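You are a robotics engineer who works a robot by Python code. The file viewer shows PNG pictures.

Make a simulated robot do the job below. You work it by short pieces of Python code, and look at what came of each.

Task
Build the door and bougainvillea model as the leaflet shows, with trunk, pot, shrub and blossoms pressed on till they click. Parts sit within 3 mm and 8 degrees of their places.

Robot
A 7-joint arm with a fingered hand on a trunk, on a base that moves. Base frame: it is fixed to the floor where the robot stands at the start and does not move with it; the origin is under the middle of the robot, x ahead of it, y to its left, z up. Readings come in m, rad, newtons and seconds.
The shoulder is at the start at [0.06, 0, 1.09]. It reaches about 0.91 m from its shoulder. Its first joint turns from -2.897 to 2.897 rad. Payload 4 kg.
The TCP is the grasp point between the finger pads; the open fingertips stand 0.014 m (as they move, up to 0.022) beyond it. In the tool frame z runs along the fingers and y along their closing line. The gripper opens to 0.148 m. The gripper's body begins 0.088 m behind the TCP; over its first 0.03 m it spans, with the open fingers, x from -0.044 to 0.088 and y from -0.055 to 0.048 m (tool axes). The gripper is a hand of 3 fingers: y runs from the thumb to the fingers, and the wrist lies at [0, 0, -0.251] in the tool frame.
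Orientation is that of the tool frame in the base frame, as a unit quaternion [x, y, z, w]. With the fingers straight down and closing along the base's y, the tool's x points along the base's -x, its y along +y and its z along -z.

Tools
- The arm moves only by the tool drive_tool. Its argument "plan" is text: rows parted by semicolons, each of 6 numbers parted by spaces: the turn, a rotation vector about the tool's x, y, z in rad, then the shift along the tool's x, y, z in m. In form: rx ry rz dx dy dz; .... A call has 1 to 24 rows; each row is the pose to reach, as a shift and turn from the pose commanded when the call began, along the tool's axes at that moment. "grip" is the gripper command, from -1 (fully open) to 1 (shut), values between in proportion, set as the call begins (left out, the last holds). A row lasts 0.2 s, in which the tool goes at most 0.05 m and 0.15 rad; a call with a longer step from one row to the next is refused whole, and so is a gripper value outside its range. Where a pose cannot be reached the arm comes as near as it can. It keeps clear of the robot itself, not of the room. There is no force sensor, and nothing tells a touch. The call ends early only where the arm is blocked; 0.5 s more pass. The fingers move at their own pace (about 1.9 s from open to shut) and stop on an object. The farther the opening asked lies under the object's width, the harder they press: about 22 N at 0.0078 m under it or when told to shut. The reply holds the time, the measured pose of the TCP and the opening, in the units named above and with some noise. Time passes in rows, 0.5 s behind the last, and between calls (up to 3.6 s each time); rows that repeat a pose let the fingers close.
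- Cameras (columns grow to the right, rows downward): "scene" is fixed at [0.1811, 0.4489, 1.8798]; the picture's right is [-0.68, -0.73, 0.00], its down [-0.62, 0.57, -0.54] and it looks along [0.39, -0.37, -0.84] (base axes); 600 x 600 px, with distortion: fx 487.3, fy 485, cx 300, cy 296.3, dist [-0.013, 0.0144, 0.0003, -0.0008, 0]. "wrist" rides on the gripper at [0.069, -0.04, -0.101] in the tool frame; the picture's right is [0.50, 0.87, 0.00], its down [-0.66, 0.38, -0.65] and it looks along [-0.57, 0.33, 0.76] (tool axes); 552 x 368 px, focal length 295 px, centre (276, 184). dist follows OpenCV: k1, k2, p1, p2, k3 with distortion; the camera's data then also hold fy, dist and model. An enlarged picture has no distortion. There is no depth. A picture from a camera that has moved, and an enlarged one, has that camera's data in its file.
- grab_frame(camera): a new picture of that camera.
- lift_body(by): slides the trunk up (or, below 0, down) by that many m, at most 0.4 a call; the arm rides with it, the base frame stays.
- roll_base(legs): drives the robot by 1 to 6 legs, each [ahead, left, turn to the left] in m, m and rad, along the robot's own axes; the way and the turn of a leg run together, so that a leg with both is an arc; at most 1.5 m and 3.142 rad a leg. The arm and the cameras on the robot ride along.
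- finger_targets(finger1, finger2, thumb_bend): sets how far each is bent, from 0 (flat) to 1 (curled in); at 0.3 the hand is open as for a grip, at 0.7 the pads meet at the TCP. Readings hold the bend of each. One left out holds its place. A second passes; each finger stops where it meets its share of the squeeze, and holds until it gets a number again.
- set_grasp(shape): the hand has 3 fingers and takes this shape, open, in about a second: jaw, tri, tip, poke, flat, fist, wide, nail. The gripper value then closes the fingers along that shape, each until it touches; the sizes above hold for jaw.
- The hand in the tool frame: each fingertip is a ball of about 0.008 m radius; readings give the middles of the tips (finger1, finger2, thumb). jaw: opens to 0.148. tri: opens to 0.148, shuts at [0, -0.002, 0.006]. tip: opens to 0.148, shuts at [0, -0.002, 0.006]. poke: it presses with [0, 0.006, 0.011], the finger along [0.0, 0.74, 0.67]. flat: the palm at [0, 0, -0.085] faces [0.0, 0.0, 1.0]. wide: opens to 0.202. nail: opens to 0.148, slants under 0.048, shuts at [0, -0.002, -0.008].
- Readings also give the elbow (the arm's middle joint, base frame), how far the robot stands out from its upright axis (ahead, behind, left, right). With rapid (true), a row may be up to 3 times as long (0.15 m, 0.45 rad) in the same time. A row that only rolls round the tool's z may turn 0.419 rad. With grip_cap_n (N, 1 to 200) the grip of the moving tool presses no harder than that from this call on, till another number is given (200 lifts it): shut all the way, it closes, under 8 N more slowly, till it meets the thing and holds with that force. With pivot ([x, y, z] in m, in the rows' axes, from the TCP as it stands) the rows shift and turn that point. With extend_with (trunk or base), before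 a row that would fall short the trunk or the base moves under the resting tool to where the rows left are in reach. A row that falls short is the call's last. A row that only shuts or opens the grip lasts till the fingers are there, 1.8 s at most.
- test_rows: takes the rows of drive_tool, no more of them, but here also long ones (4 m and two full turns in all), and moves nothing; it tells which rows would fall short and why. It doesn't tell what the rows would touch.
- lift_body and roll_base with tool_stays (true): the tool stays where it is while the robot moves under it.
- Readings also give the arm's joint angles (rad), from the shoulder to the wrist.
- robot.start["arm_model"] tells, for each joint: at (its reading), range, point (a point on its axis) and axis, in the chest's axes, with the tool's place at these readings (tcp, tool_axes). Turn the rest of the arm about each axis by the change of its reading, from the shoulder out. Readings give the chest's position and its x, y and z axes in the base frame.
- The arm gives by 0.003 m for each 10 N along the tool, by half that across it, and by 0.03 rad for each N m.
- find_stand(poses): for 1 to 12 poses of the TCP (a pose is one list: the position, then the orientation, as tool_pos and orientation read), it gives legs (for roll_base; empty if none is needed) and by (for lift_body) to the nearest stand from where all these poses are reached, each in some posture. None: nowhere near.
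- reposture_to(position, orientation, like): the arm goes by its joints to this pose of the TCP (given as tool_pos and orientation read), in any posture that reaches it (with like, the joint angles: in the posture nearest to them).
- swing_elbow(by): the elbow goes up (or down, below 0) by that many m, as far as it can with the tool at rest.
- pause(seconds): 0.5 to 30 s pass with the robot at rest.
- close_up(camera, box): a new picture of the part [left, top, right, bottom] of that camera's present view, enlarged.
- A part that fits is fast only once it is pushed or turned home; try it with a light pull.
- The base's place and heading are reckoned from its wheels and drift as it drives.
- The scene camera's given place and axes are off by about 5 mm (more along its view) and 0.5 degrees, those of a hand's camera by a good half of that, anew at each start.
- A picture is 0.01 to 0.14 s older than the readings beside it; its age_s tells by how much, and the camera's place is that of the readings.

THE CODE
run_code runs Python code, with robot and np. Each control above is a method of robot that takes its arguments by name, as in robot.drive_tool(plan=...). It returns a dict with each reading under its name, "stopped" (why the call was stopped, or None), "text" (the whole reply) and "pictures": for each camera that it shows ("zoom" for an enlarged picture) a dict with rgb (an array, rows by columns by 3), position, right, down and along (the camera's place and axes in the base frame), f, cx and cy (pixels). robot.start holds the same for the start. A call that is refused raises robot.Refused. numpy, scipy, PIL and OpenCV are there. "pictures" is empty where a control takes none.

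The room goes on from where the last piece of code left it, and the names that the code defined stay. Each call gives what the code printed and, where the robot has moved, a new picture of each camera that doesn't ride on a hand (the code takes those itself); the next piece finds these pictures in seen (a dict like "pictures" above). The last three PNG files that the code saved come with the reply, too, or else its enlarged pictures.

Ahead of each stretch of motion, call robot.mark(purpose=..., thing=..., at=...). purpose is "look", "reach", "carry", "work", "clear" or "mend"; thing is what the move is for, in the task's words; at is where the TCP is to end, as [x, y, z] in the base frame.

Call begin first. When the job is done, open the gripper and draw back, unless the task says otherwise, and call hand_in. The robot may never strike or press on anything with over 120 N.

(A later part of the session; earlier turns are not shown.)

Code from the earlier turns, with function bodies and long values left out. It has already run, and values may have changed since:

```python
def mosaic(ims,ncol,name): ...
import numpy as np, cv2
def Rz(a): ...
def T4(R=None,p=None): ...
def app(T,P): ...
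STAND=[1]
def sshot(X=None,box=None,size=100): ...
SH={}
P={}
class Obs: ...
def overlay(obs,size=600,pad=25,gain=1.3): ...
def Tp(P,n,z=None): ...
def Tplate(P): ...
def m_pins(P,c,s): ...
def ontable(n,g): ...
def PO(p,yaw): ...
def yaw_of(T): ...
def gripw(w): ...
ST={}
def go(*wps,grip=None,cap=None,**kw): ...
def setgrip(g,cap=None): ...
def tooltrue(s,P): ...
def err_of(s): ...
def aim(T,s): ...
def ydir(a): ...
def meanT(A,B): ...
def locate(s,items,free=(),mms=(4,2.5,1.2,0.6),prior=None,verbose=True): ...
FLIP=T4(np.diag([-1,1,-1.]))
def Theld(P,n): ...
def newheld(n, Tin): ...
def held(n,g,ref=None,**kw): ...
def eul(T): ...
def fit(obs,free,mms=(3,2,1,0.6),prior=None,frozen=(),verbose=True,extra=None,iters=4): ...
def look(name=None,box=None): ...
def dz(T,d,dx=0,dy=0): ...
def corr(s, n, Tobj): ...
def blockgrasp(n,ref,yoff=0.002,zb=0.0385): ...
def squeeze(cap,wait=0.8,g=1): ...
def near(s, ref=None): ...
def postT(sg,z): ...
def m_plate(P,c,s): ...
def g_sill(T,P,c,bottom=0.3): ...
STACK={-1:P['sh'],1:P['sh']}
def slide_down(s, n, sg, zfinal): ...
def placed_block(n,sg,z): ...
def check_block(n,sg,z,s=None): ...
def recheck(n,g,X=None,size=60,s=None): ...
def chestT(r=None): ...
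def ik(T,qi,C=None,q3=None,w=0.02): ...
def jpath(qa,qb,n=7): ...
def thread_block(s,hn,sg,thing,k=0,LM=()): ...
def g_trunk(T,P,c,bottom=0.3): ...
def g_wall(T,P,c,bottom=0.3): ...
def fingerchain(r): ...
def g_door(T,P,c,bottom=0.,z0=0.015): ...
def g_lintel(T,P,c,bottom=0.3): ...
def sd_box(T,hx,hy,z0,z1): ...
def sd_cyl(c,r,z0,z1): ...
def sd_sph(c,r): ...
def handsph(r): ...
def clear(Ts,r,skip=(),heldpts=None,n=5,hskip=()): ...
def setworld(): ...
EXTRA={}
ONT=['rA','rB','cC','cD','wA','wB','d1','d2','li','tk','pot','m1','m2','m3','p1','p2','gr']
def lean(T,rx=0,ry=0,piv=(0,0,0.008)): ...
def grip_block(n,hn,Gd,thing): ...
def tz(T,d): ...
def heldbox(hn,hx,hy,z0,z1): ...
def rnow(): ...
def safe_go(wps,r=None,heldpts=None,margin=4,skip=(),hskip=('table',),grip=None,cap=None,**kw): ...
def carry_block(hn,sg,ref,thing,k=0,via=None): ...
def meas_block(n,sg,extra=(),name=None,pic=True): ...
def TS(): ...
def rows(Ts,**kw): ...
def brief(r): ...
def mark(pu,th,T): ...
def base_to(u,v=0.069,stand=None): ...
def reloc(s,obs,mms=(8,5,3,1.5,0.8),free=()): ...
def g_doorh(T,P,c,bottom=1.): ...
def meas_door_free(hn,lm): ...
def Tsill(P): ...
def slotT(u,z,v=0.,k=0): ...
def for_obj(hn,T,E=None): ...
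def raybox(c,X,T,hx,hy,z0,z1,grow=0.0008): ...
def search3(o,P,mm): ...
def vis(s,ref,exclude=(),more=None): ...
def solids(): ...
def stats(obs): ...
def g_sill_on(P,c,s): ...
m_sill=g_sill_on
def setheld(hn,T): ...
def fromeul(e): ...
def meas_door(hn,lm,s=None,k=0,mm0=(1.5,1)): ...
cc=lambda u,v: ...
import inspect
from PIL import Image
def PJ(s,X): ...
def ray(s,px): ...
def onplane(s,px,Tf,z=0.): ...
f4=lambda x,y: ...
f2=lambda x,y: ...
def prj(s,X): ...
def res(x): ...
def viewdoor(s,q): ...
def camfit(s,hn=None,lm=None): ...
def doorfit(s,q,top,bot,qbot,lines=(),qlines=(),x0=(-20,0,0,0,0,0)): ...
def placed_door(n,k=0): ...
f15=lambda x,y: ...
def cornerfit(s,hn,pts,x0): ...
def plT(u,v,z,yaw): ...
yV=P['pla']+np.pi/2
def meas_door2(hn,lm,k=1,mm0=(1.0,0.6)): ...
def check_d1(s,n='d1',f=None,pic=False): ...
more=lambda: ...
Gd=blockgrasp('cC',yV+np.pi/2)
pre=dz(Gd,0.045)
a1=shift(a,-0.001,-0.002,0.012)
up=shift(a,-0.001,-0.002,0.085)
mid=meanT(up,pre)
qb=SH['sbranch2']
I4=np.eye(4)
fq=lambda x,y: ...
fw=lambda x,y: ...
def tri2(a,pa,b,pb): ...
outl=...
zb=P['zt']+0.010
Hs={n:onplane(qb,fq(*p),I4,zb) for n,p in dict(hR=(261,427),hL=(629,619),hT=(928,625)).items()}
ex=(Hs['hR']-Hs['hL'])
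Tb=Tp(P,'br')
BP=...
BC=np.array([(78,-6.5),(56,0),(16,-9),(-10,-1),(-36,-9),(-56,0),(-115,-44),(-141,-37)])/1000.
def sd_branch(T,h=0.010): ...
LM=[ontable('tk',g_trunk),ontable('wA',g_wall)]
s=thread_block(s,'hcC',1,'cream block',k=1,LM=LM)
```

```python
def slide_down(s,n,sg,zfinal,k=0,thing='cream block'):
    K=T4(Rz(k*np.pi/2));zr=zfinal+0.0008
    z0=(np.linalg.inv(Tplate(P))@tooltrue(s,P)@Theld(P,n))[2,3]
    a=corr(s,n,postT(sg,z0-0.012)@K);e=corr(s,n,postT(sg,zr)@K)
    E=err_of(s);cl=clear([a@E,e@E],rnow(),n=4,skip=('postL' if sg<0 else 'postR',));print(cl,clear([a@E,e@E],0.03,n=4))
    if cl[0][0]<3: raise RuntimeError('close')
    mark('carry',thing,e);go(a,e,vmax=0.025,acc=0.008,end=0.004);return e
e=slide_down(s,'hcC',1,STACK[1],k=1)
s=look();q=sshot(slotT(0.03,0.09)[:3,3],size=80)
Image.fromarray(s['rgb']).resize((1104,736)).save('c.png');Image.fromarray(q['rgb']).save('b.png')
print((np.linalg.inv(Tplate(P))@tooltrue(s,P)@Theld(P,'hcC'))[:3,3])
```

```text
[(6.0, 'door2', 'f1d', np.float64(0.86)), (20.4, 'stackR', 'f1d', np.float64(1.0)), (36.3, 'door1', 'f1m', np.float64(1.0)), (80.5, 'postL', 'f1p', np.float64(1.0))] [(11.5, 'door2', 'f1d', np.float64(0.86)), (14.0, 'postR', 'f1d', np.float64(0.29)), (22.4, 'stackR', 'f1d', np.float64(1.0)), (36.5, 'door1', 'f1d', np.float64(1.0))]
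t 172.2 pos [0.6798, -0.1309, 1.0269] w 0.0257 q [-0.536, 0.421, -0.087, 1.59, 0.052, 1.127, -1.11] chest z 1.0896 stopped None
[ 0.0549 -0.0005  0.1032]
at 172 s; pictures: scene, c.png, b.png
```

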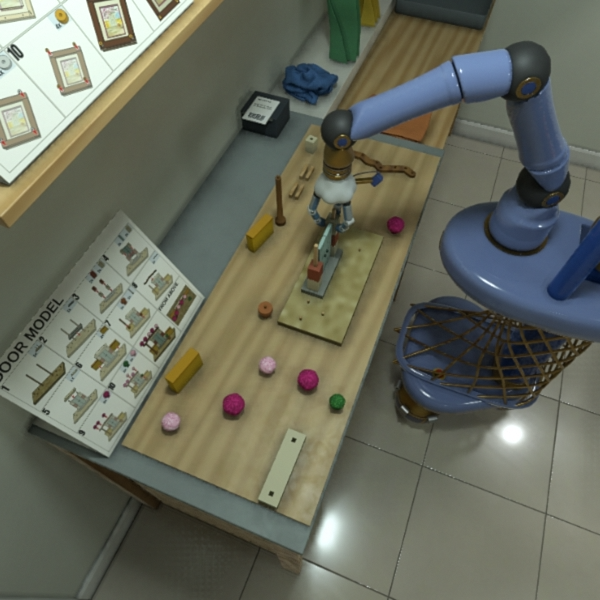

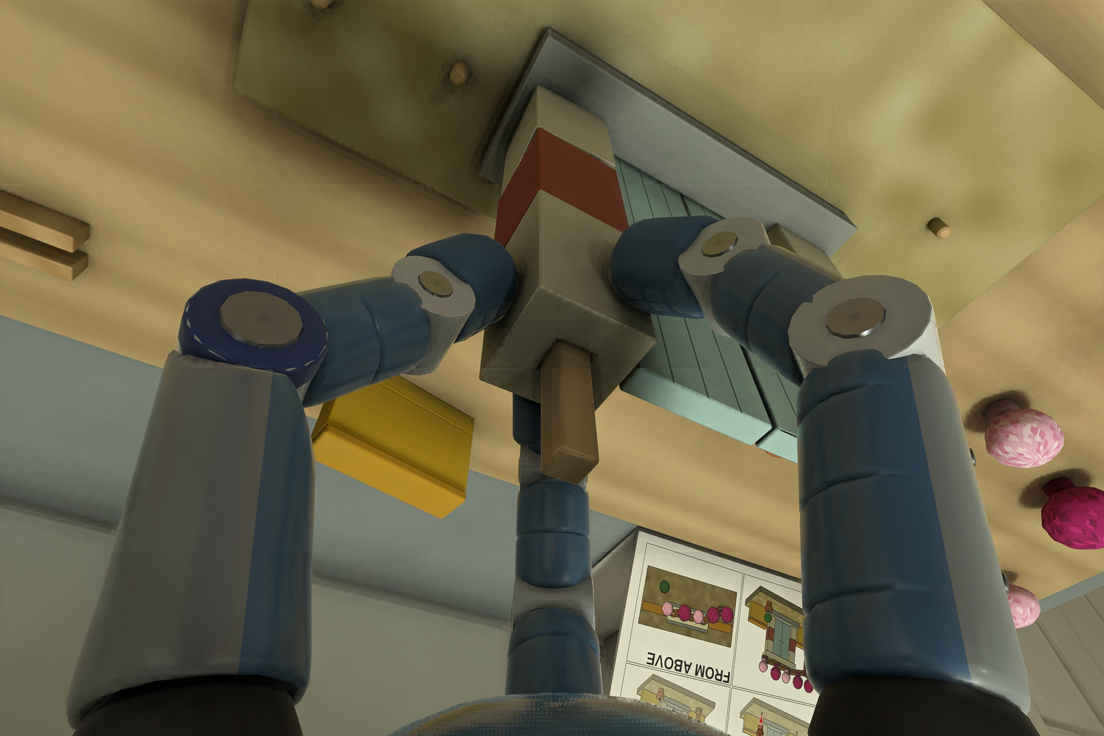

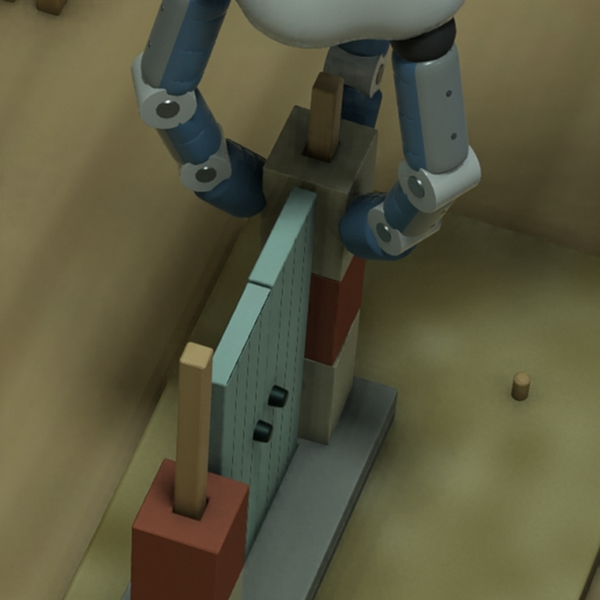

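```python
mark('clear','cream block',dz(ST['cmd'],0.07));setgrip(gripw(0.05))
o=check_block('cC',1,STACK[1]);setworld();print(STACK)
Gd=blockgrasp('cD',yV+0.2);print(yaw_of(Gd)-yV)
pre=dz(Gd,0.045)
a=ST['cmd'].copy();up=dz(a,0.07);mid=meanT(up,pre);mid[2,3]=1.08
mark('reach','cream block',Gd)
safe_go([up,mid,dz(pre,0.03),pre],grip=gripw(0.06),margin=4,blend=0.04,acc=0.014)
print(clear([pre,Gd],0.038,n=4))
s=grip_block('cD','hcD',Gd,'cream block')
```

```text
t 173.6 pos [0.6799, -0.1307, 1.0266] w 0.0504 q [-0.536, 0.422, -0.087, 1.59, 0.052, 1.127, -1.11] chest z 1.0896 stopped None
[[0.0286, 0.0176, 0.0056], [-0.0282, 0.0164, 0.0066], [0.0004, -0.0324, 0.0059]] [0.56, 0.56, 0.56]
cCpx=0.03(0.27)  cCpy=0.25(0.08)  cCpa=-9.49(3.38)  cCpz=102.73(0.32)
med|res| mm, n: [(0.12, 54)]
yaw deg -0.5438102122058549
{-1: 0.1021, 1: 0.1449}
-0.17231442664864544
clear [(4.5, 'stackR', 'f1d', 0.0), (13.0, 'postR', 'f1d', 0.1), (13.6, 'door2', 'f1d', 0.02), (25.7, 'cD', 'f2d', 1.0)]
t 177.6 pos [1.0161, -0.3877, 0.9482] w 0.0594 q [0.103, 1.077, -0.436, 0.721, 0.386, 1.398, -0.204] chest z 1.0897 stopped None
[(10.5, 'cD', 'f1d', np.float64(1.0)), (20.0, 'table', 'f1d', np.float64(1.0)), (49.6, 'd2stand', 'f1d', np.float64(1.0)), (52.2, 'branch', 'thd', np.float64(1.0))]
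block in tool [ 0.75  1.49 83.05  0.06 -0.1  -0.33] err [-0.89  0.41  0.45 -0.06  0.1   0.33] 0.05739353435782914 88
t 178.7 pos [1.0138, -0.3864, 0.905] w 0.0594 q [0.094, 1.108, -0.421, 0.796, 0.387, 1.295, -0.225] chest z 1.0897 stopped None
t 180.6 pos [1.0139, -0.3864, 0.9051] w 0.0257 q [0.094, 1.108, -0.421, 0.796, 0.387, 1.293, -0.223] chest z 1.0897 stopped None
181.1 [[0.0211, 0.0107, 0.0062], [-0.0177, 0.01, 0.0047], [0.0005, -0.017, 0.0047]] 0.0258
hcD_0=1.65(0.09)  hcD_1=0.79(0.06)  hcD_2=0.03(0.13)  hcD_3=32.26(2.31)  hcD_4=4.58(1.92)  hcD_5=-9.59(2.74)
med|res| mm, n: [(0.04, 70)]
in hand [ 1.84  1.55 38.58  1.85  0.26 -0.55] upright [1012.84 -381.59  866.55   -1.37    1.3   -73.77]
at 181 s; pictures: scene, m.png
```

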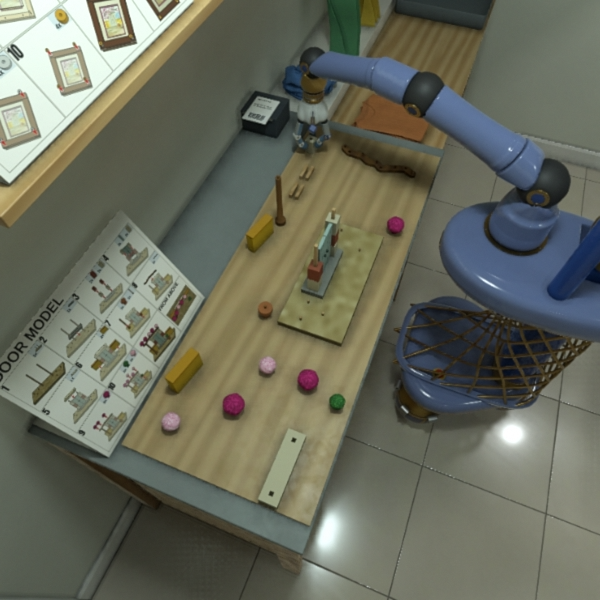

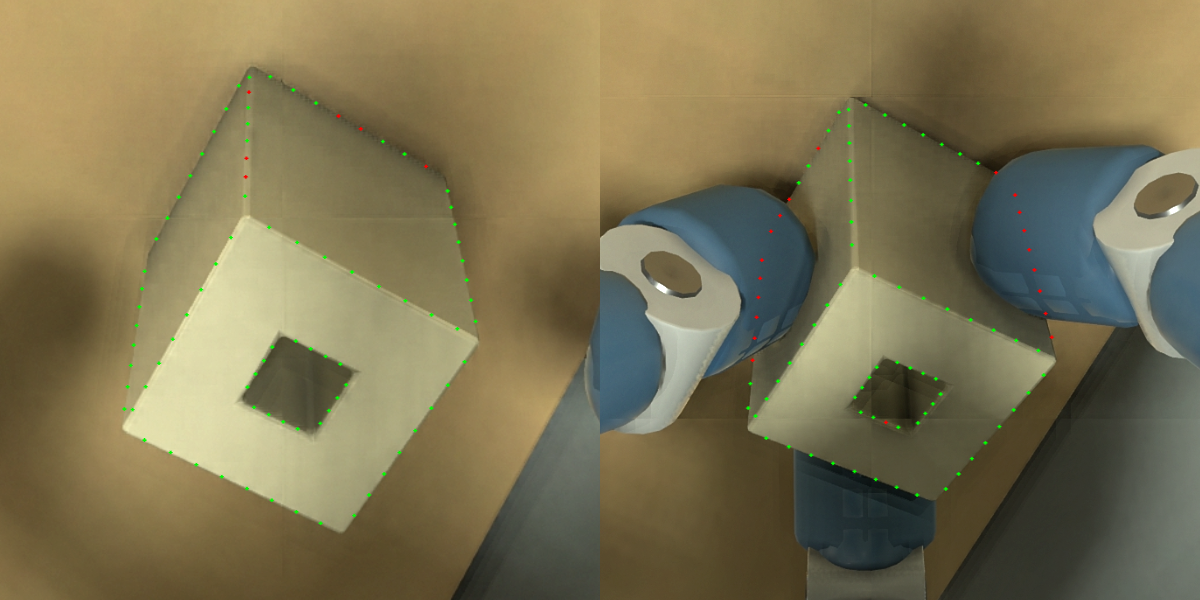

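```python
ONT.remove('cD');setworld()
carry_block('hcD',-1,fromeul([0,-0.6,0,0,0,0]),'cream block',k=-1)
LM=[]
s=meas_block('hcD',-1,LM)
Image.fromarray(s['rgb']).resize((1104,736)).save('c.png')
```

```text
clear [(7.0, 'postL', 'held', 1.0), (20.4, 'table', 'f1d', 0.0), (30.3, 'postR', 'held', 0.85), (37.9, 'door1', 'held', 1.0)]
t 185.1 pos [0.6264, -0.0275, 1.1067] w 0.0265 q [-1.072, 0.696, -0.77, 1.049, 0.436, 1.569, 2.012] chest z 1.0889 stopped None
[[0.0209, 0.012, 0.0046], [-0.017, 0.0097, 0.0062], [0.0009, -0.0167, 0.0043]]
wrist only [ 1.02 -0.68  6.68] both [  1.39  -1.14   6.71  -0.01   1.   -89.87] 
  in hand [ 2.5   2.04 38.22  2.43  0.96 -0.34] err [-1.76  0.36  0.69  0.06 -0.06 -0.33] [(0.23, 50), (0.08, 28), (0.16, 24), (0.12, 88), (0.04, 70), (0.07, 54)]
at 185 s; pictures: scene, m.png, c.png
```

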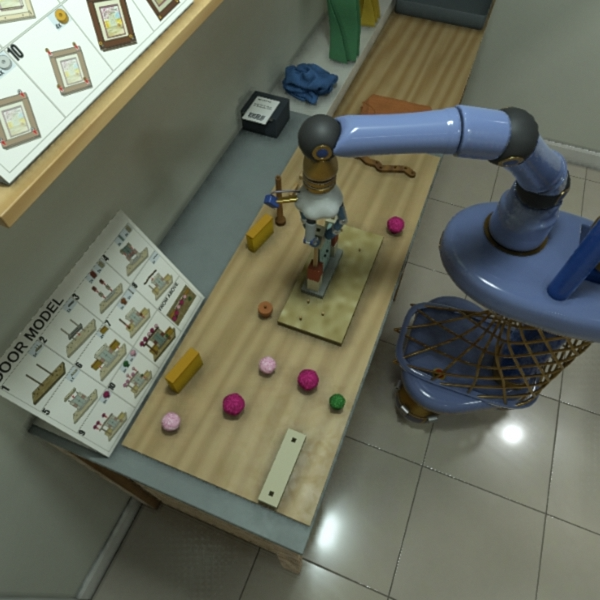

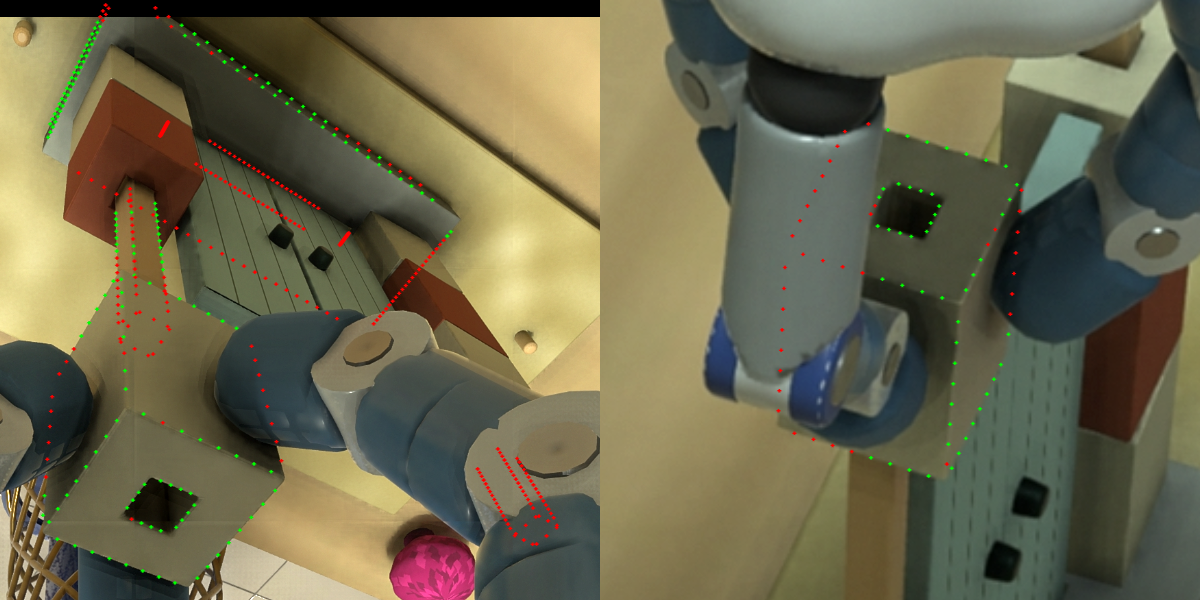

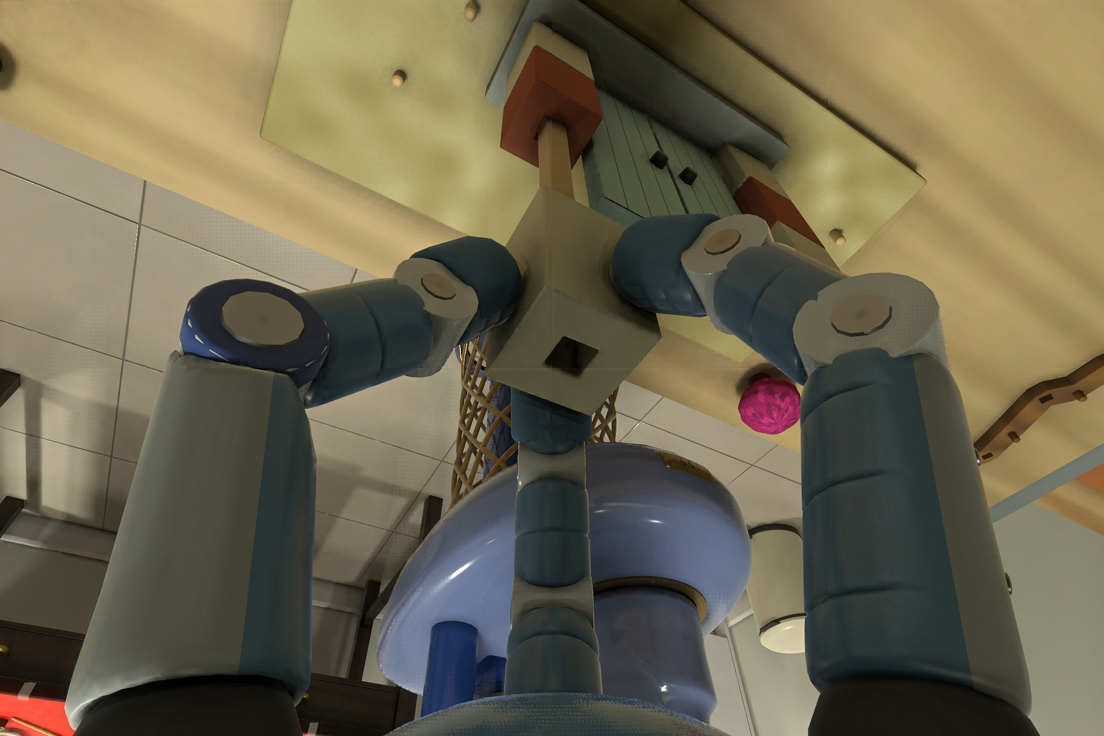

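```python
s=thread_block(s,'hcD',-1,'cream block',k=-1,LM=LM)
```

```text
t 185.8 pos [0.628, -0.0267, 1.1013] w 0.0255 q [-1.058, 0.723, -0.763, 1.021, 0.44, 1.587, 2.019] chest z 1.0889 stopped None
wrist only [0.84 1.03 1.43] both [  1.07   0.57   1.44   0.53  -0.83 -90.42] 
  in hand [ 2.27  2.48 38.67  1.77  0.7  -0.08] err [-0.97  0.8   1.05 -0.14  0.   -0.16] [(0.22, 52), (0.12, 23), (0.23, 29), (0.17, 89), (0.04, 71), (0.1, 48)]
t 186.5 pos [0.6268, -0.0244, 1.102] w 0.0251 q [-1.058, 0.724, -0.763, 1.018, 0.44, 1.588, 2.023] chest z 1.0889 stopped None
wrist only [-0.41  1.01  1.62] both [ -0.07   0.47   1.6    1.06  -0.89 -90.38] 
  in hand [ 2.36  2.71 38.67  1.32  0.96 -0.09] err [-0.68  0.45  0.88 -0.07  0.04 -0.18] [(0.25, 52), (0.13, 23), (0.23, 30), (0.14, 90), (0.04, 71), (0.11, 49)]
t 187.4 pos [0.6269, -0.0242, 1.0973] w 0.0251 q [-1.061, 0.726, -0.761, 1.03, 0.44, 1.576, 2.021] chest z 1.0889 stopped None
wrist only [-0.82  1.02 -2.85] both [ -0.45   0.41  -2.65   0.99  -1.   -90.41] 
  in hand [ 2.36  2.72 38.57  1.31  0.86 -0.09] err [-0.32 -0.02  0.96 -0.08  0.03 -0.15] [(0.27, 52), (0.09, 18), (0.23, 30), (0.16, 94), (0.04, 71), (0.1, 50)]
IN
at 187 s; pictures: scene, m.png
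```

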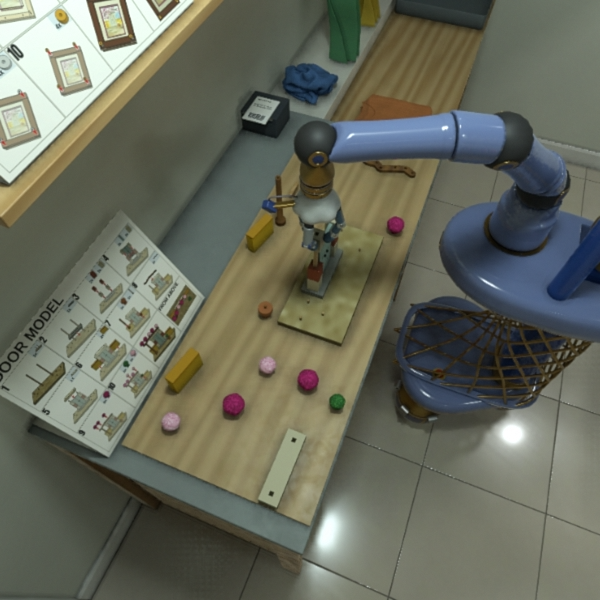

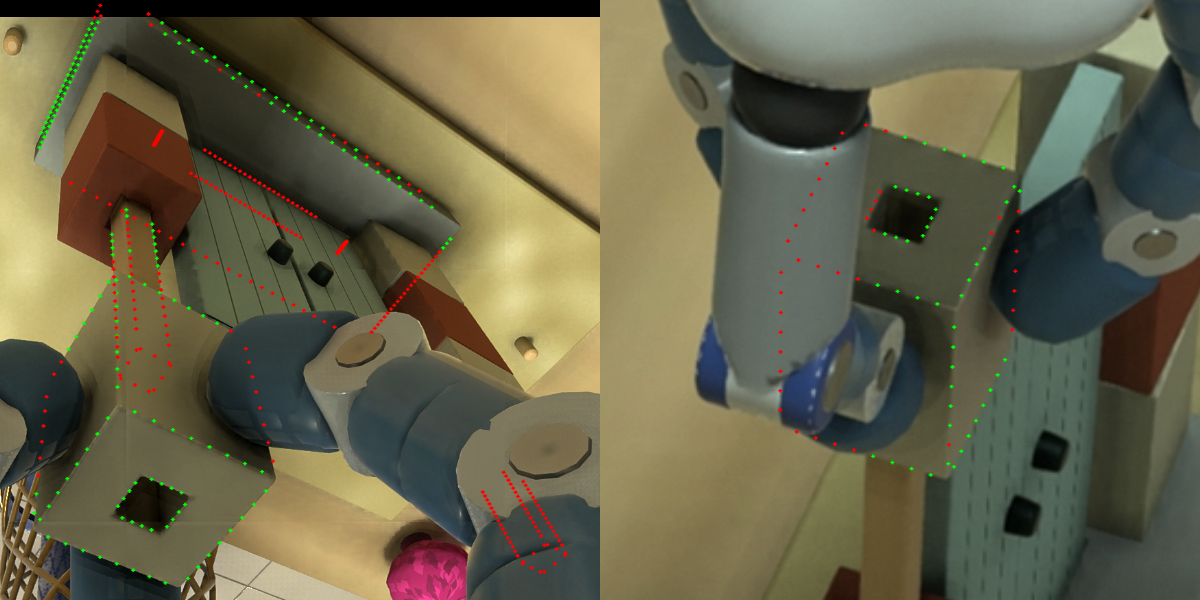

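```python
e=slide_down(s,'hcD',-1,STACK[-1],k=-1)
s=look();print((np.linalg.inv(Tplate(P))@tooltrue(s,P)@Theld(P,'hcD'))[:3,3])
mark('clear','cream block',dz(ST['cmd'],0.08));setgrip(gripw(0.05))
o=check_block('cD',-1,STACK[-1]);setworld();print(STACK)
s=look();q=sshot(slotT(0.0,0.08)[:3,3],size=90)
Image.fromarray(s['rgb']).resize((1104,736)).save('c.png');Image.fromarray(q['rgb']).save('b.png')
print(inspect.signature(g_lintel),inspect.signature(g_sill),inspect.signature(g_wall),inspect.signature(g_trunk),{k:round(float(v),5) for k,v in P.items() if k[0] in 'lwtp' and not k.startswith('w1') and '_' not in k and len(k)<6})
```

```text
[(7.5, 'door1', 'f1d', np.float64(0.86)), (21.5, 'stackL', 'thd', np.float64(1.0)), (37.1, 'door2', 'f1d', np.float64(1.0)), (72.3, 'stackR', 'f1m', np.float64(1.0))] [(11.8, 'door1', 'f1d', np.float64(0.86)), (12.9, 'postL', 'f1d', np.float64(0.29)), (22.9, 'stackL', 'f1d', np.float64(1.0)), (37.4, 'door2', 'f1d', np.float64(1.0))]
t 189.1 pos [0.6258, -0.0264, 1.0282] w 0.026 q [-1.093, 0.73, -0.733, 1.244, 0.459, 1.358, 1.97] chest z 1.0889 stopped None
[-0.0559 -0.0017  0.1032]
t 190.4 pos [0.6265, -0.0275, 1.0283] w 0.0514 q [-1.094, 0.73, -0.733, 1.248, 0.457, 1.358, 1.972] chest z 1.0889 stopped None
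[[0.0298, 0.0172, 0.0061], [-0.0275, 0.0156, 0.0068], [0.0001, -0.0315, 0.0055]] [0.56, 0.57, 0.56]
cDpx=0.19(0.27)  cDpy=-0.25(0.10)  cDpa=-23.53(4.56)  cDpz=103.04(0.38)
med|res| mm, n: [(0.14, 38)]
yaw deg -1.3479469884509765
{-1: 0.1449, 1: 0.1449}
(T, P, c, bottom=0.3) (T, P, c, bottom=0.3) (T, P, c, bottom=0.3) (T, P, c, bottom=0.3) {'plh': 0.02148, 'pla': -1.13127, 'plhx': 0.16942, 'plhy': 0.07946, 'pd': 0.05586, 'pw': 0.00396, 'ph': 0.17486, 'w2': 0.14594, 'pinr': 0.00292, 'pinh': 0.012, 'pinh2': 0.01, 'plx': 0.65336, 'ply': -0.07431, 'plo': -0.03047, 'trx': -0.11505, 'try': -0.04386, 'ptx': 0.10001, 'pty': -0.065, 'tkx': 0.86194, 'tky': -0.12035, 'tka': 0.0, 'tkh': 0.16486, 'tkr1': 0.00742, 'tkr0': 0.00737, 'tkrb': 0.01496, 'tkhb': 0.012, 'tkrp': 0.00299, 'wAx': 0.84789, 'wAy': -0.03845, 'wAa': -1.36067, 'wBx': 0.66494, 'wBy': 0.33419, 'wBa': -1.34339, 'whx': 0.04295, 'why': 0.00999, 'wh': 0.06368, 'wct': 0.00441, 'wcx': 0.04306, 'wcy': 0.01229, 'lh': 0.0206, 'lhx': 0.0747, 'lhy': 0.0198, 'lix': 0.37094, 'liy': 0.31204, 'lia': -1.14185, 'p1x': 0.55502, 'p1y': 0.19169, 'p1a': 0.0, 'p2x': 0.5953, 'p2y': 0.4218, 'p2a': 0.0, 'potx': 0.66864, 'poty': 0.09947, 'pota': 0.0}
at 190 s; pictures: scene, c.png, b.png
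```

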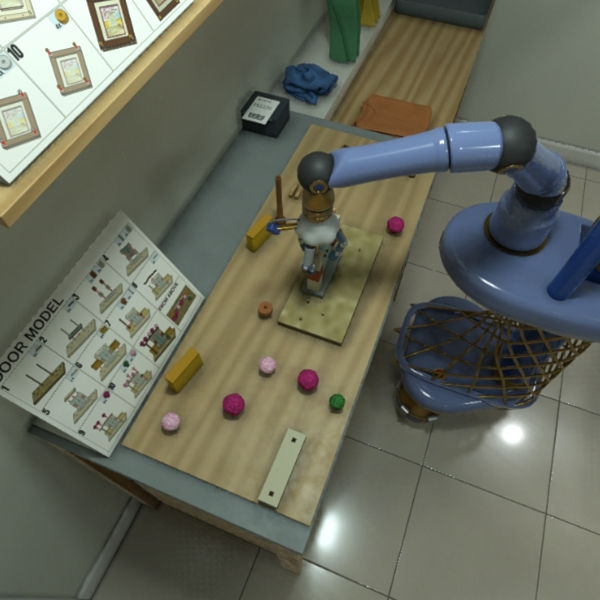

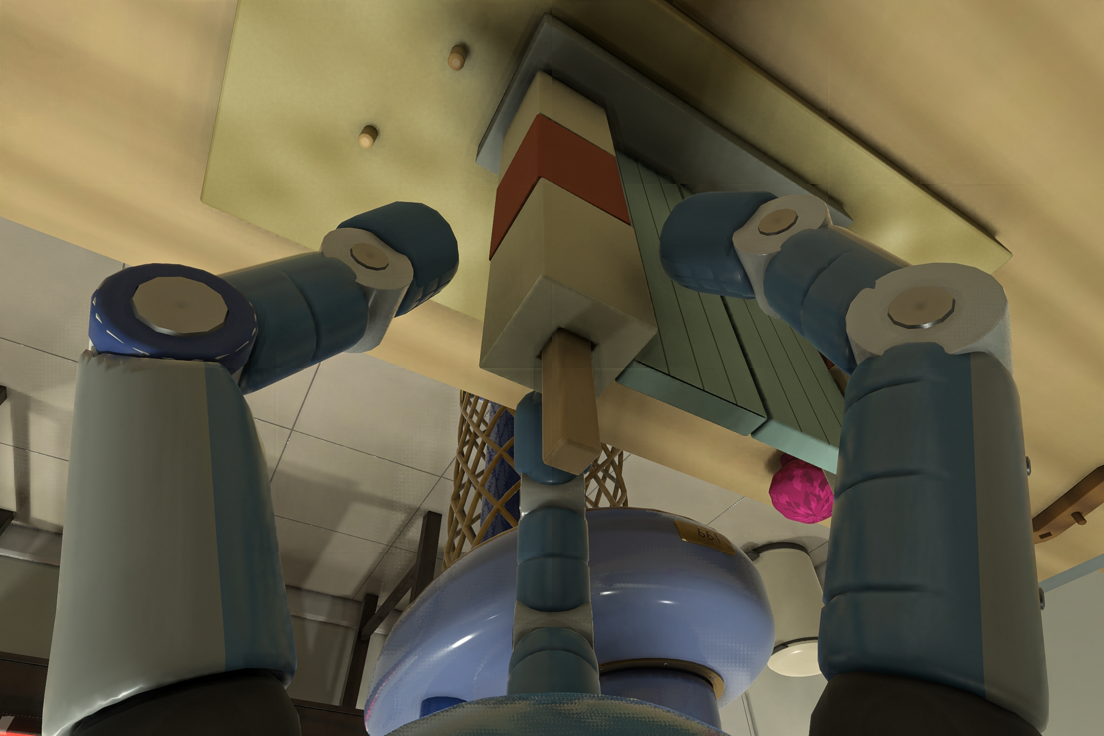

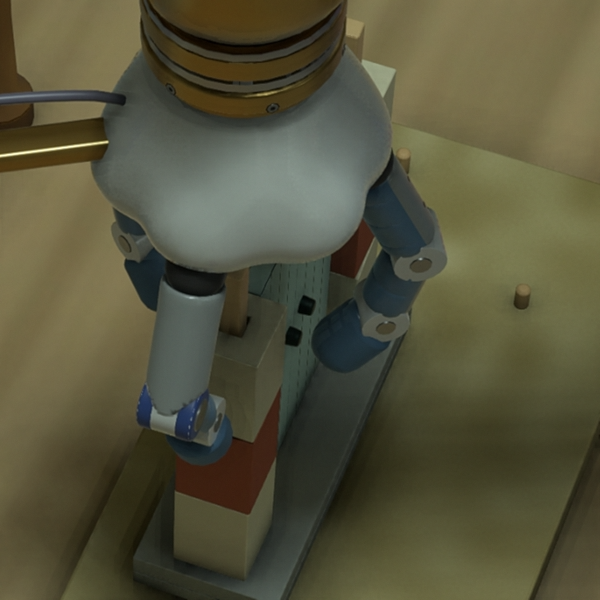

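```python
up=dz(ST['cmd'],0.08);safe_go([up],grip=gripw(0.07),margin=3,acc=0.016)
Tl=Tp(P,'li')
mark('reach','lintel',PO(np.array([P['lix'],P['liy'],P['zt']+0.02]),yV))
base_to(0.16,stand=3)
print(ST['r']['text'][-700:]);print(ST['cmd'][:3,3],STAND)
s=look();Image.fromarray(s['rgb']).resize((1104,736)).save('c.png')
```

```text
clear [(5.4, 'stackL', 'f1d', 0.06), (15.8, 'door1', 'f1d', 0.0), (17.6, 'postL', 'f1d', 0.06), (38.0, 'door2', 'f1d', 0.0)]
t 191.7 pos [0.6266, -0.0264, 1.1058] w 0.0704 q [-1.051, 0.696, -0.738, 1.037, 0.428, 1.574, 2.018] chest z 1.0889 stopped None
base at 0.6300236814160458 0.06976046728810252 0.45244655921003796 leg [-8.0549644287521e-05, 0.4700242897065466, 0.0]
t 195.5 pos [0.4122, 0.4046, 1.106] w 0.0704 q [-1.049, 0.696, -0.738, 1.037, 0.429, 1.574, 2.016] chest z 1.0901 stopped None
read vs cmd [-2.72 -0.01  2.6  -0.26  0.2  -0.16] [0.1269, -0.1121, 0.46]
t: 195.5
tool_pos: [0.4122, 0.4046, 1.106]
orientation: [0.975, 0.221, -0.003, 0.014]
width: 0.0704
shape: jaw
bend: [0.51, 0.51, 0.5]
fingertips: [[0.0372, 0.0226, 0.0061], [-0.0369, 0.0212, 0.0062], [0.0001, -0.0428, 0.0048]]
joint angles: [-1.049, 0.696, -0.738, 1.037, 0.429, 1.574, 2.016]
elbow: [0.2224, 0.1469, 1.3296]
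trunk travel left (down, up): [-0.524, 0.066]
robot x, y, heading: [0.1269, -0.1121, 0.46]
stands out: [0.58, 0.348, 0.415, 0.289]
chest position: [0.1293, -0.1119, 1.0901]
chest axes: [[0.896, 0.4441, 0.0], [-0.4441, 0.896, 0.0001], [0.0001, -0.0001, 1.0]]
[0.4148 0.411  1.1086] [3]
at 196 s; pictures: scene, c.png
```

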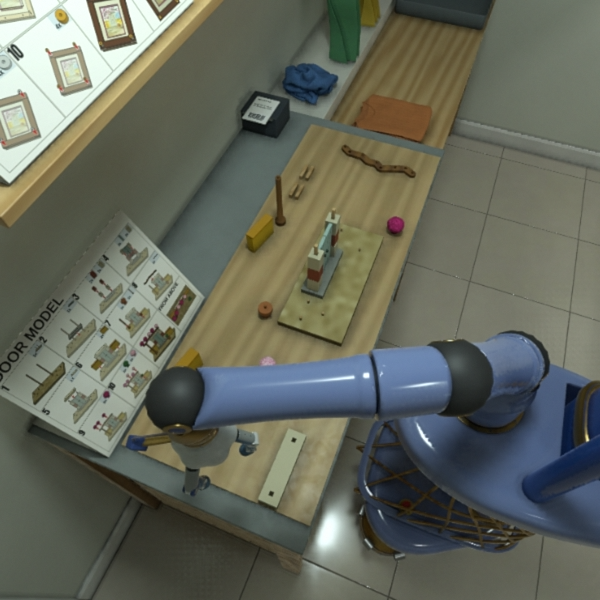

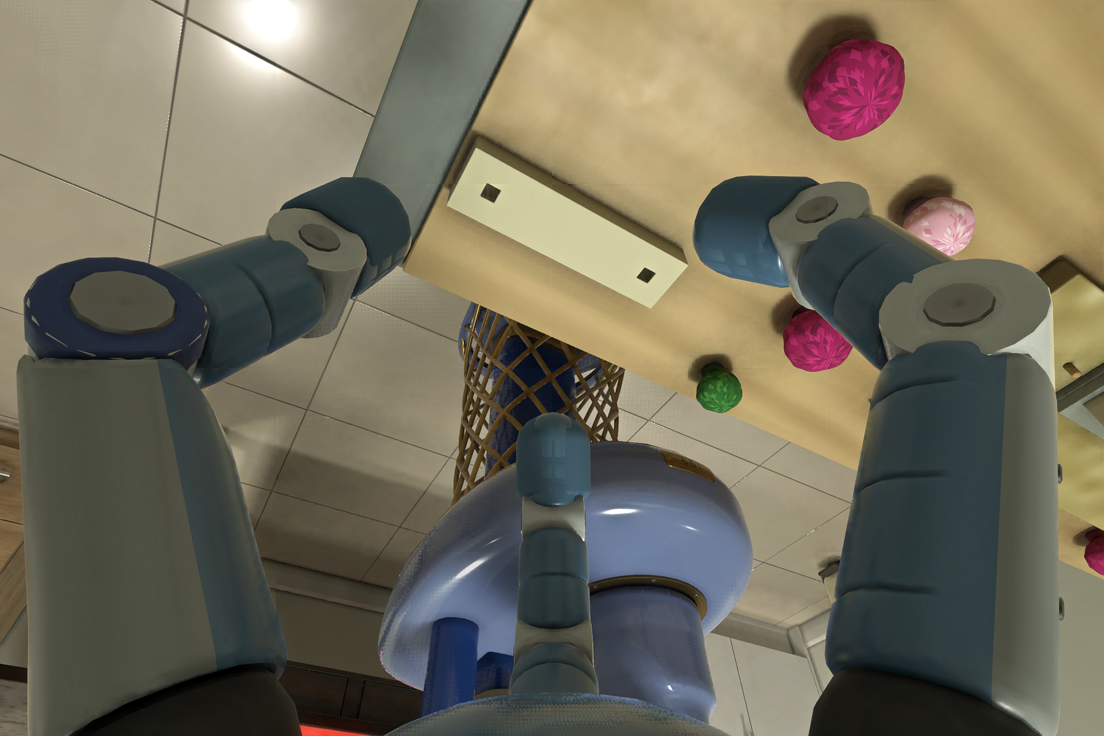

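```python
SH['wleft2']=s
o=recheck('li',g_lintel,size=100)
ob=[Obs(s,ontable('li',g_lintel))]
reloc(s,ob);print(stats(ob),[P['st3'+k] for k in 'xya'],eul(err_of(s)))
ob2=ob+[Obs(vis(s,s,('plate',)),m_plate),Obs(vis(s,s,('sill',)),m_sill),Obs(vis(s,s),m_pins)]
reloc(s,ob2,mms=(3,2,1));print(stats(ob2),[P['st3'+k] for k in 'xya'],eul(err_of(s)))
mosaic([overlay(o,size=700),overlay(ob2,size=900)],2,'m.png')
print(ST['cmd'][:3,3],tooltrue(s,P)[:3,3])
```

```text
li moved [-0.025  -0.0102  0.024 ] res 0.04062119928223652 125
st3x=2.63(1.28)  st3y=-0.43(1.06)  st3a=0.09(2.11)  cw99_0=0.00(0.80)  cw99_1=0.10(0.80)  cw99_2=-1.37(0.31)  cw99_3=-0.64(1.56)  cw99_4=-0.06(1.74)  cw99_5=-0.26(1.92)
med|res| mm, n: [(0.03, 125)]
base u,v 0.15864215919779798 0.06976123495582959 err [-3.3  -0.06  1.4  -0.22  0.21 -0.08]
[(0.03, 125)] [np.float64(0.0026294454545898616), np.float64(-0.00042774142604620703), np.float64(8.577735743794551e-05)] [-3.3  -0.06  1.4  -0.22  0.21 -0.08]
st3x=2.79(1.28)  st3y=-0.35(1.04)  st3a=0.50(2.07)  cw99_0=-0.01(0.80)  cw99_1=0.03(0.80)  cw99_2=-1.40(0.30)  cw99_3=-0.78(1.44)  cw99_4=0.17(1.71)  cw99_5=-0.02(1.92)
med|res| mm, n: [(0.04, 125), (0.27, 3), (None, 0), (None, 0)]
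base u,v 0.15884907759759792 0.06986129760046988 err [-3.31 -0.12  1.38 -0.23  0.22 -0.06]
[(0.04, 125), (0.27, 3)] [np.float64(0.0027942562125733853), np.float64(-0.0003493016874506608), np.float64(0.0005023203504738833)] [-3.31 -0.12  1.38 -0.23  0.22 -0.06]
Traceback (most recent call last):
  File "code141", line 8, in <module>
    mosaic([overlay(o,size=700),overlay(ob2,size=900)],2,'m.png')
    ~~~~~~^^^^^^^^^^^^^^^^^^^^^^^^^^^^^^^^^^^^^^^^^^^^^^^^^^^^^^^
  File "code3", line 6, in mosaic
    Image.fromarray(np.vstack([np.hstack(ims[i:i+ncol]) for i in range(0,len(ims),ncol)]).astype(np.uint8)).save(name)
                               ~~~~~~~~~^^^^^^^^^^^^^^^
ValueError: all the input array dimensions except for the concatenation axis must match exactly, but along dimension 0, the array at index 0 has size 700 and the array at index 1 has size 900
at 196 s; pictures: 1962_zoom.png
```

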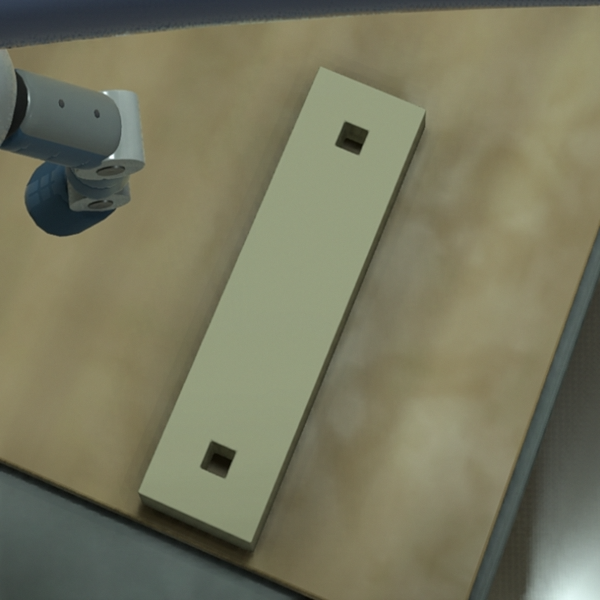

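```python
ya=P['lia']+np.pi/2
Gd=PO(np.array([P['lix'],P['liy'],P['zt']+0.0215])+0.0093*ydir(ya),ya);pre=dz(Gd,0.04)
print(clear([pre,Gd],0.048,n=4))
mark('reach','lintel',Gd)
safe_go([dz(pre,0.04),pre],grip=gripw(0.08),blend=0.04,acc=0.016)
s=look();o=locate(s,[('li',ontable('li',g_lintel))],verbose=False);print(stats(o),'in tool',eul(np.linalg.inv(tooltrue(s,P))@Tp(P,'li')@FLIP),'err',eul(err_of(s)))
mosaic([overlay(o,size=900)],1,'m.png')
```

```text
[(3.0, 'table', 'f1d', np.float64(1.0)), (3.8, 'li', 'f1d', np.float64(0.9)), (74.2, 'm3', 'f2m', np.float64(1.0)), (101.3, 'm2', 'f2m', np.float64(1.0))]
clear [(24.9, 'li', 'f2d', 1.0), (43.0, 'table', 'f1d', 1.0), (85.7, 'm3', 'f2m', 1.0), (112.4, 'm2', 'f2m', 1.0)]
t 199.0 pos [0.3754, 0.3156, 0.924] w 0.0797 q [-0.988, 0.506, -0.405, 1.861, 0.251, 0.829, 0.483] chest z 1.0899 stopped None
[(0.03, 88)] in tool [ 0.34 -6.72 59.58  0.11  0.54  0.15] err [ 0.24 -2.7   1.91 -0.11 -0.54 -0.15]
at 199 s; pictures: scene, m.png
```

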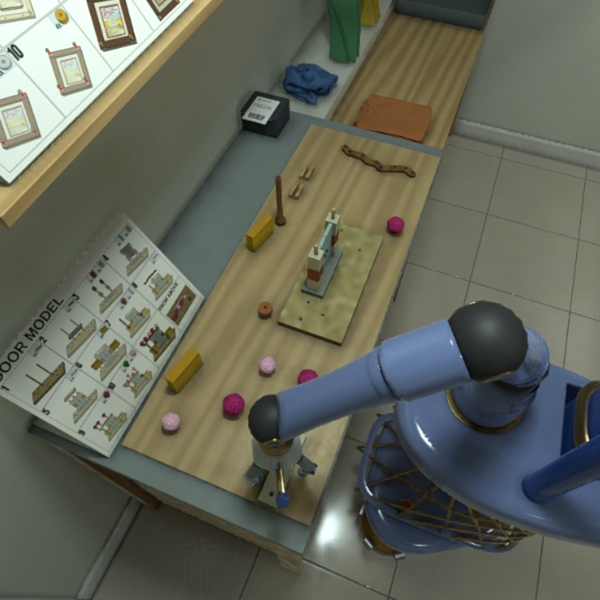

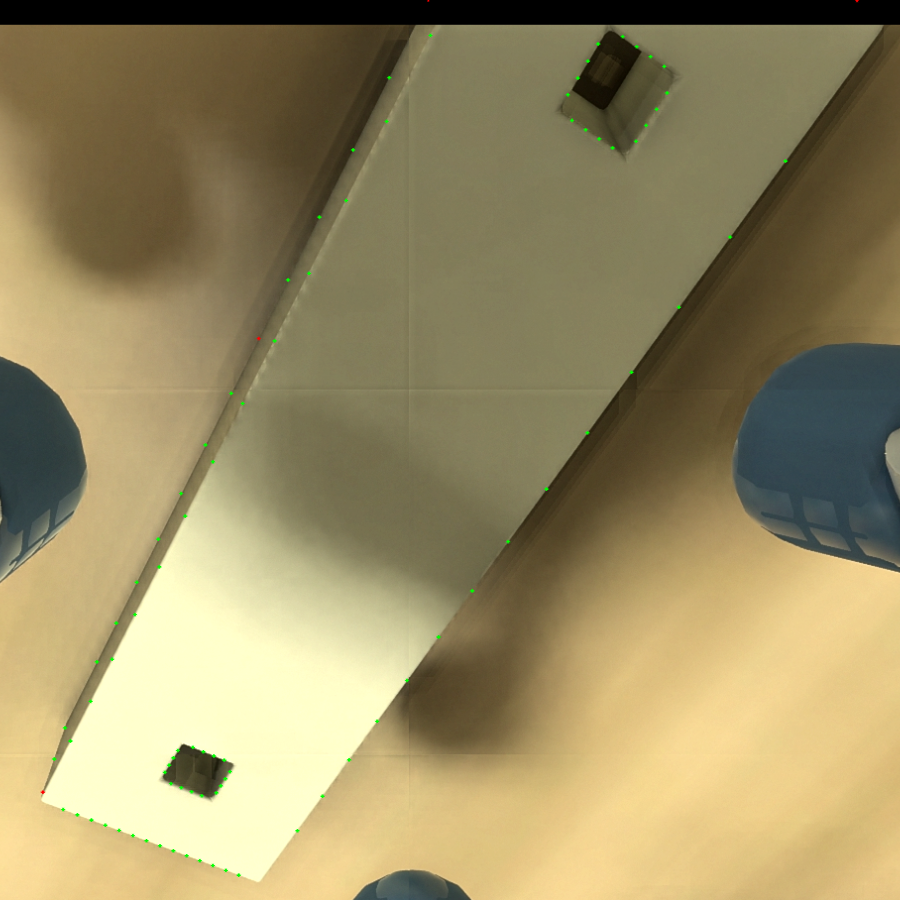

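```python
def rebase(s):
    d=tooltrue(s,P)[:3,3]-s['cmd'][:3,3];ST['cmd']=ST['cmd'].copy();ST['cmd'][:3,3]+=d;s['cmd']=s['cmd'].copy();s['cmd'][:3,3]+=d;print('rebased',np.round(d*1000,2))
rebase(s)
G=aim(Gd,s);go(G,acc=0.012,end=0.004)
s1=look();o=locate(s1,[('li',ontable('li',g_lintel))],verbose=False);Tin=np.linalg.inv(tooltrue(s1,P))@Tp(P,'li');print(stats(o),'in tool',eul(Tin@FLIP),'err',eul(err_of(s1)))
if Tin[2,3]>0.0198:
    squeeze(10,0.8)
    s=look();hp=newheld('hli',Tin)
    o=[Obs(near(s),held('hli',g_lintel))];fit(o,hp,mms=(4,2,1,0.6),verbose=False);print('in hand',eul(Theld(P,'hli')@FLIP),stats(o))
mosaic([overlay(o,size=900)],1,'m.png')
```

```text
rebased [-2.56 -0.9  -1.91]
t 200.2 pos [0.3787, 0.3141, 0.886] w 0.0797 q [-0.946, 0.574, -0.368, 1.881, 0.295, 0.738, 0.442] chest z 1.0899 stopped None
[(0.03, 86)] in tool [ 1.09 -9.06 22.43 -0.03  0.05  0.09] err [-1.05 -0.22 -0.93 -0.09 -0.59 -0.25]
t 201.7 pos [0.3789, 0.3143, 0.8861] w 0.0557 q [-0.946, 0.574, -0.368, 1.881, 0.295, 0.738, 0.442] chest z 1.0899 stopped None
202.5 [[0.0214, 0.0149, 0.0047], [-0.0217, 0.0153, 0.0041], [-0.001, -0.0359, 0.0057]] 0.05
in hand [  0.67 -10.03  22.16  -0.5    0.1   -0.29] [(0.02, 84)]
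at 202 s; pictures: scene, m.png
```

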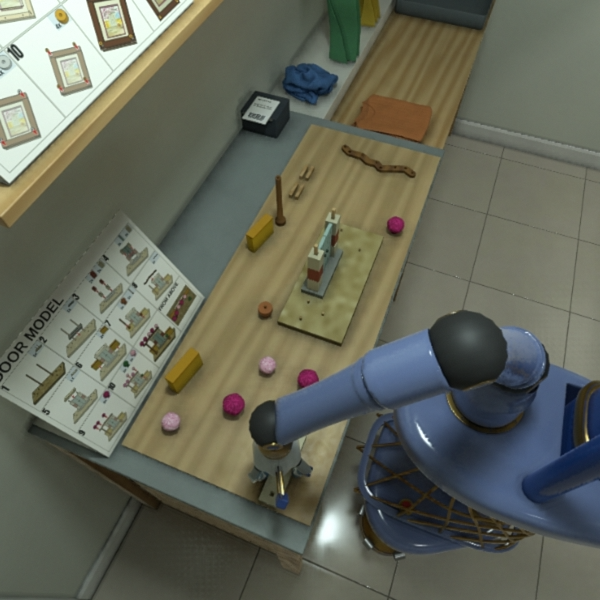

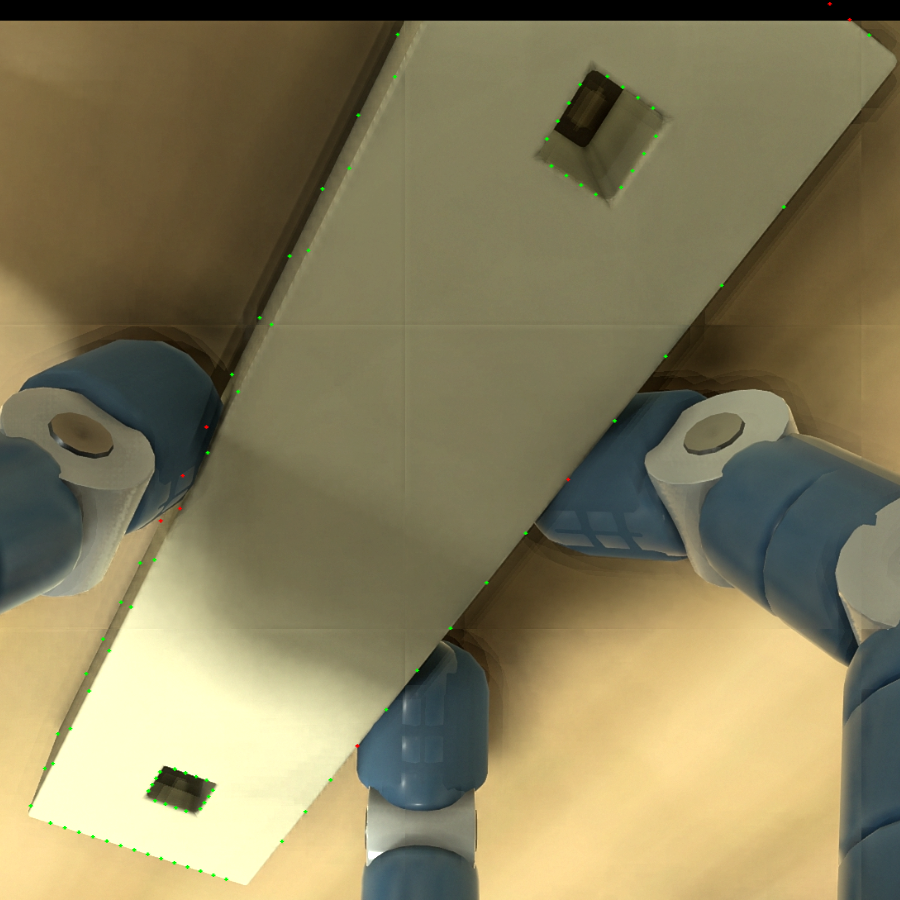

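```python
ONT.remove('li');setworld()
Tg=Tplate(P)@T4(None,[0,0,P['ph']+0.007])
mark('carry','lintel',for_obj('hli',Tg))
go(dz(ST['cmd'],0.025),acc=0.008,vmax=0.02);print(ST['r']['fingertips'])
s=look();o=[Obs(near(s),held('hli',g_lintel))];fit(o,hp,mms=(5,3,2,1,0.6),verbose=False);print('in hand',eul(Theld(P,'hli')@FLIP),stats(o))
mosaic([overlay(o,size=700)],1,'m.png')
```

```text
t 203.6 pos [0.378, 0.3154, 0.9116] w 0.049 q [-0.962, 0.525, -0.384, 1.866, 0.267, 0.798, 0.464] chest z 1.0899 stopped None
[[0.0186, 0.0155, 0.0044], [-0.0198, 0.0151, 0.0028], [-0.001, -0.0359, 0.0057]]
in hand [  0.28 -10.18  22.27  -1.79  -0.14   0.49] [(0.02, 86)]
at 204 s; pictures: scene, m.png
```

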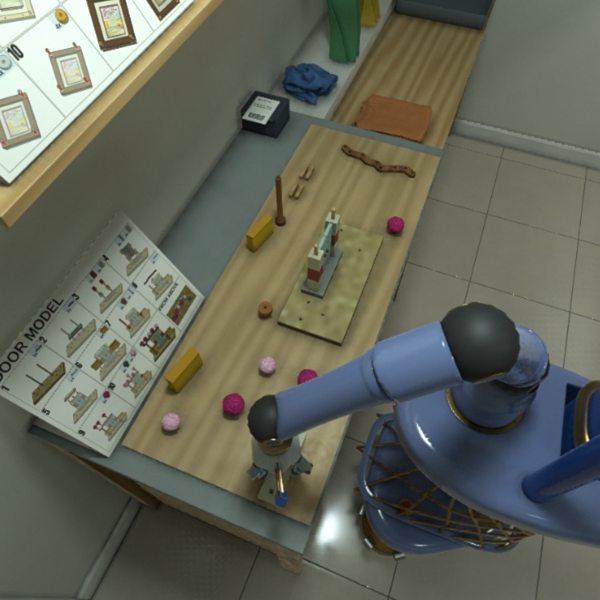

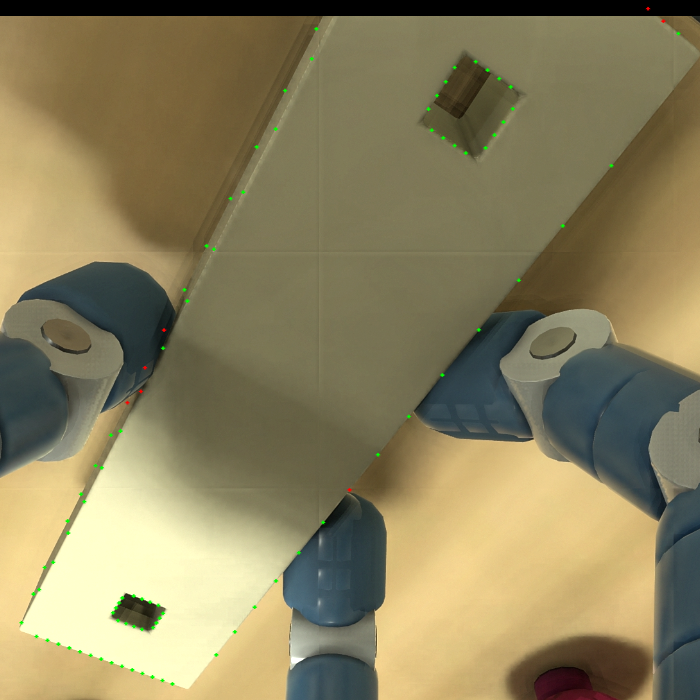

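```python
Tg=Tplate(P)@T4(None,[0,0,P['ph']+0.008]);c=for_obj('hli',Tg,fromeul([0,0,0,-0.1,-0.3,-0.1]))
a=ST['cmd'].copy();top=dz(c,0.016);mid=meanT(a,c);mid[:3,3]=0.5*a[:3,3]+0.5*c[:3,3];mid[2,3]=top[2,3]
hb=heldbox('hli',0.075,0.02,0,0.0206)
safe_go([dz(a,0.04),mid,top,c],heldpts=hb,blend=0.06,end=0.006,acc=0.014);print(ST['r']['fingertips'])
s=look();q=sshot(app(Tplate(P),np.array([0,0,0.17])),size=100)
Image.fromarray(s['rgb']).resize((1104,736)).save('c.png');Image.fromarray(q['rgb']).save('b.png')
```

```text
clear [(7.7, 'postR', 'held', 1.0), (8.3, 'postL', 'held', 1.0), (27.8, 'table', 'f2d', 0.0), (37.6, 'stackR', 'held', 1.0)]
t 207.2 pos [0.6625, -0.0711, 1.0933] w 0.0483 q [-0.072, 0.48, -0.721, 1.414, 0.3, 1.391, -0.637] chest z 1.0898 stopped None
[[0.018, 0.0144, 0.0039], [-0.0185, 0.0149, 0.0027], [-0.001, -0.0359, 0.0057]]
at 207 s; pictures: scene, c.png, b.png
```

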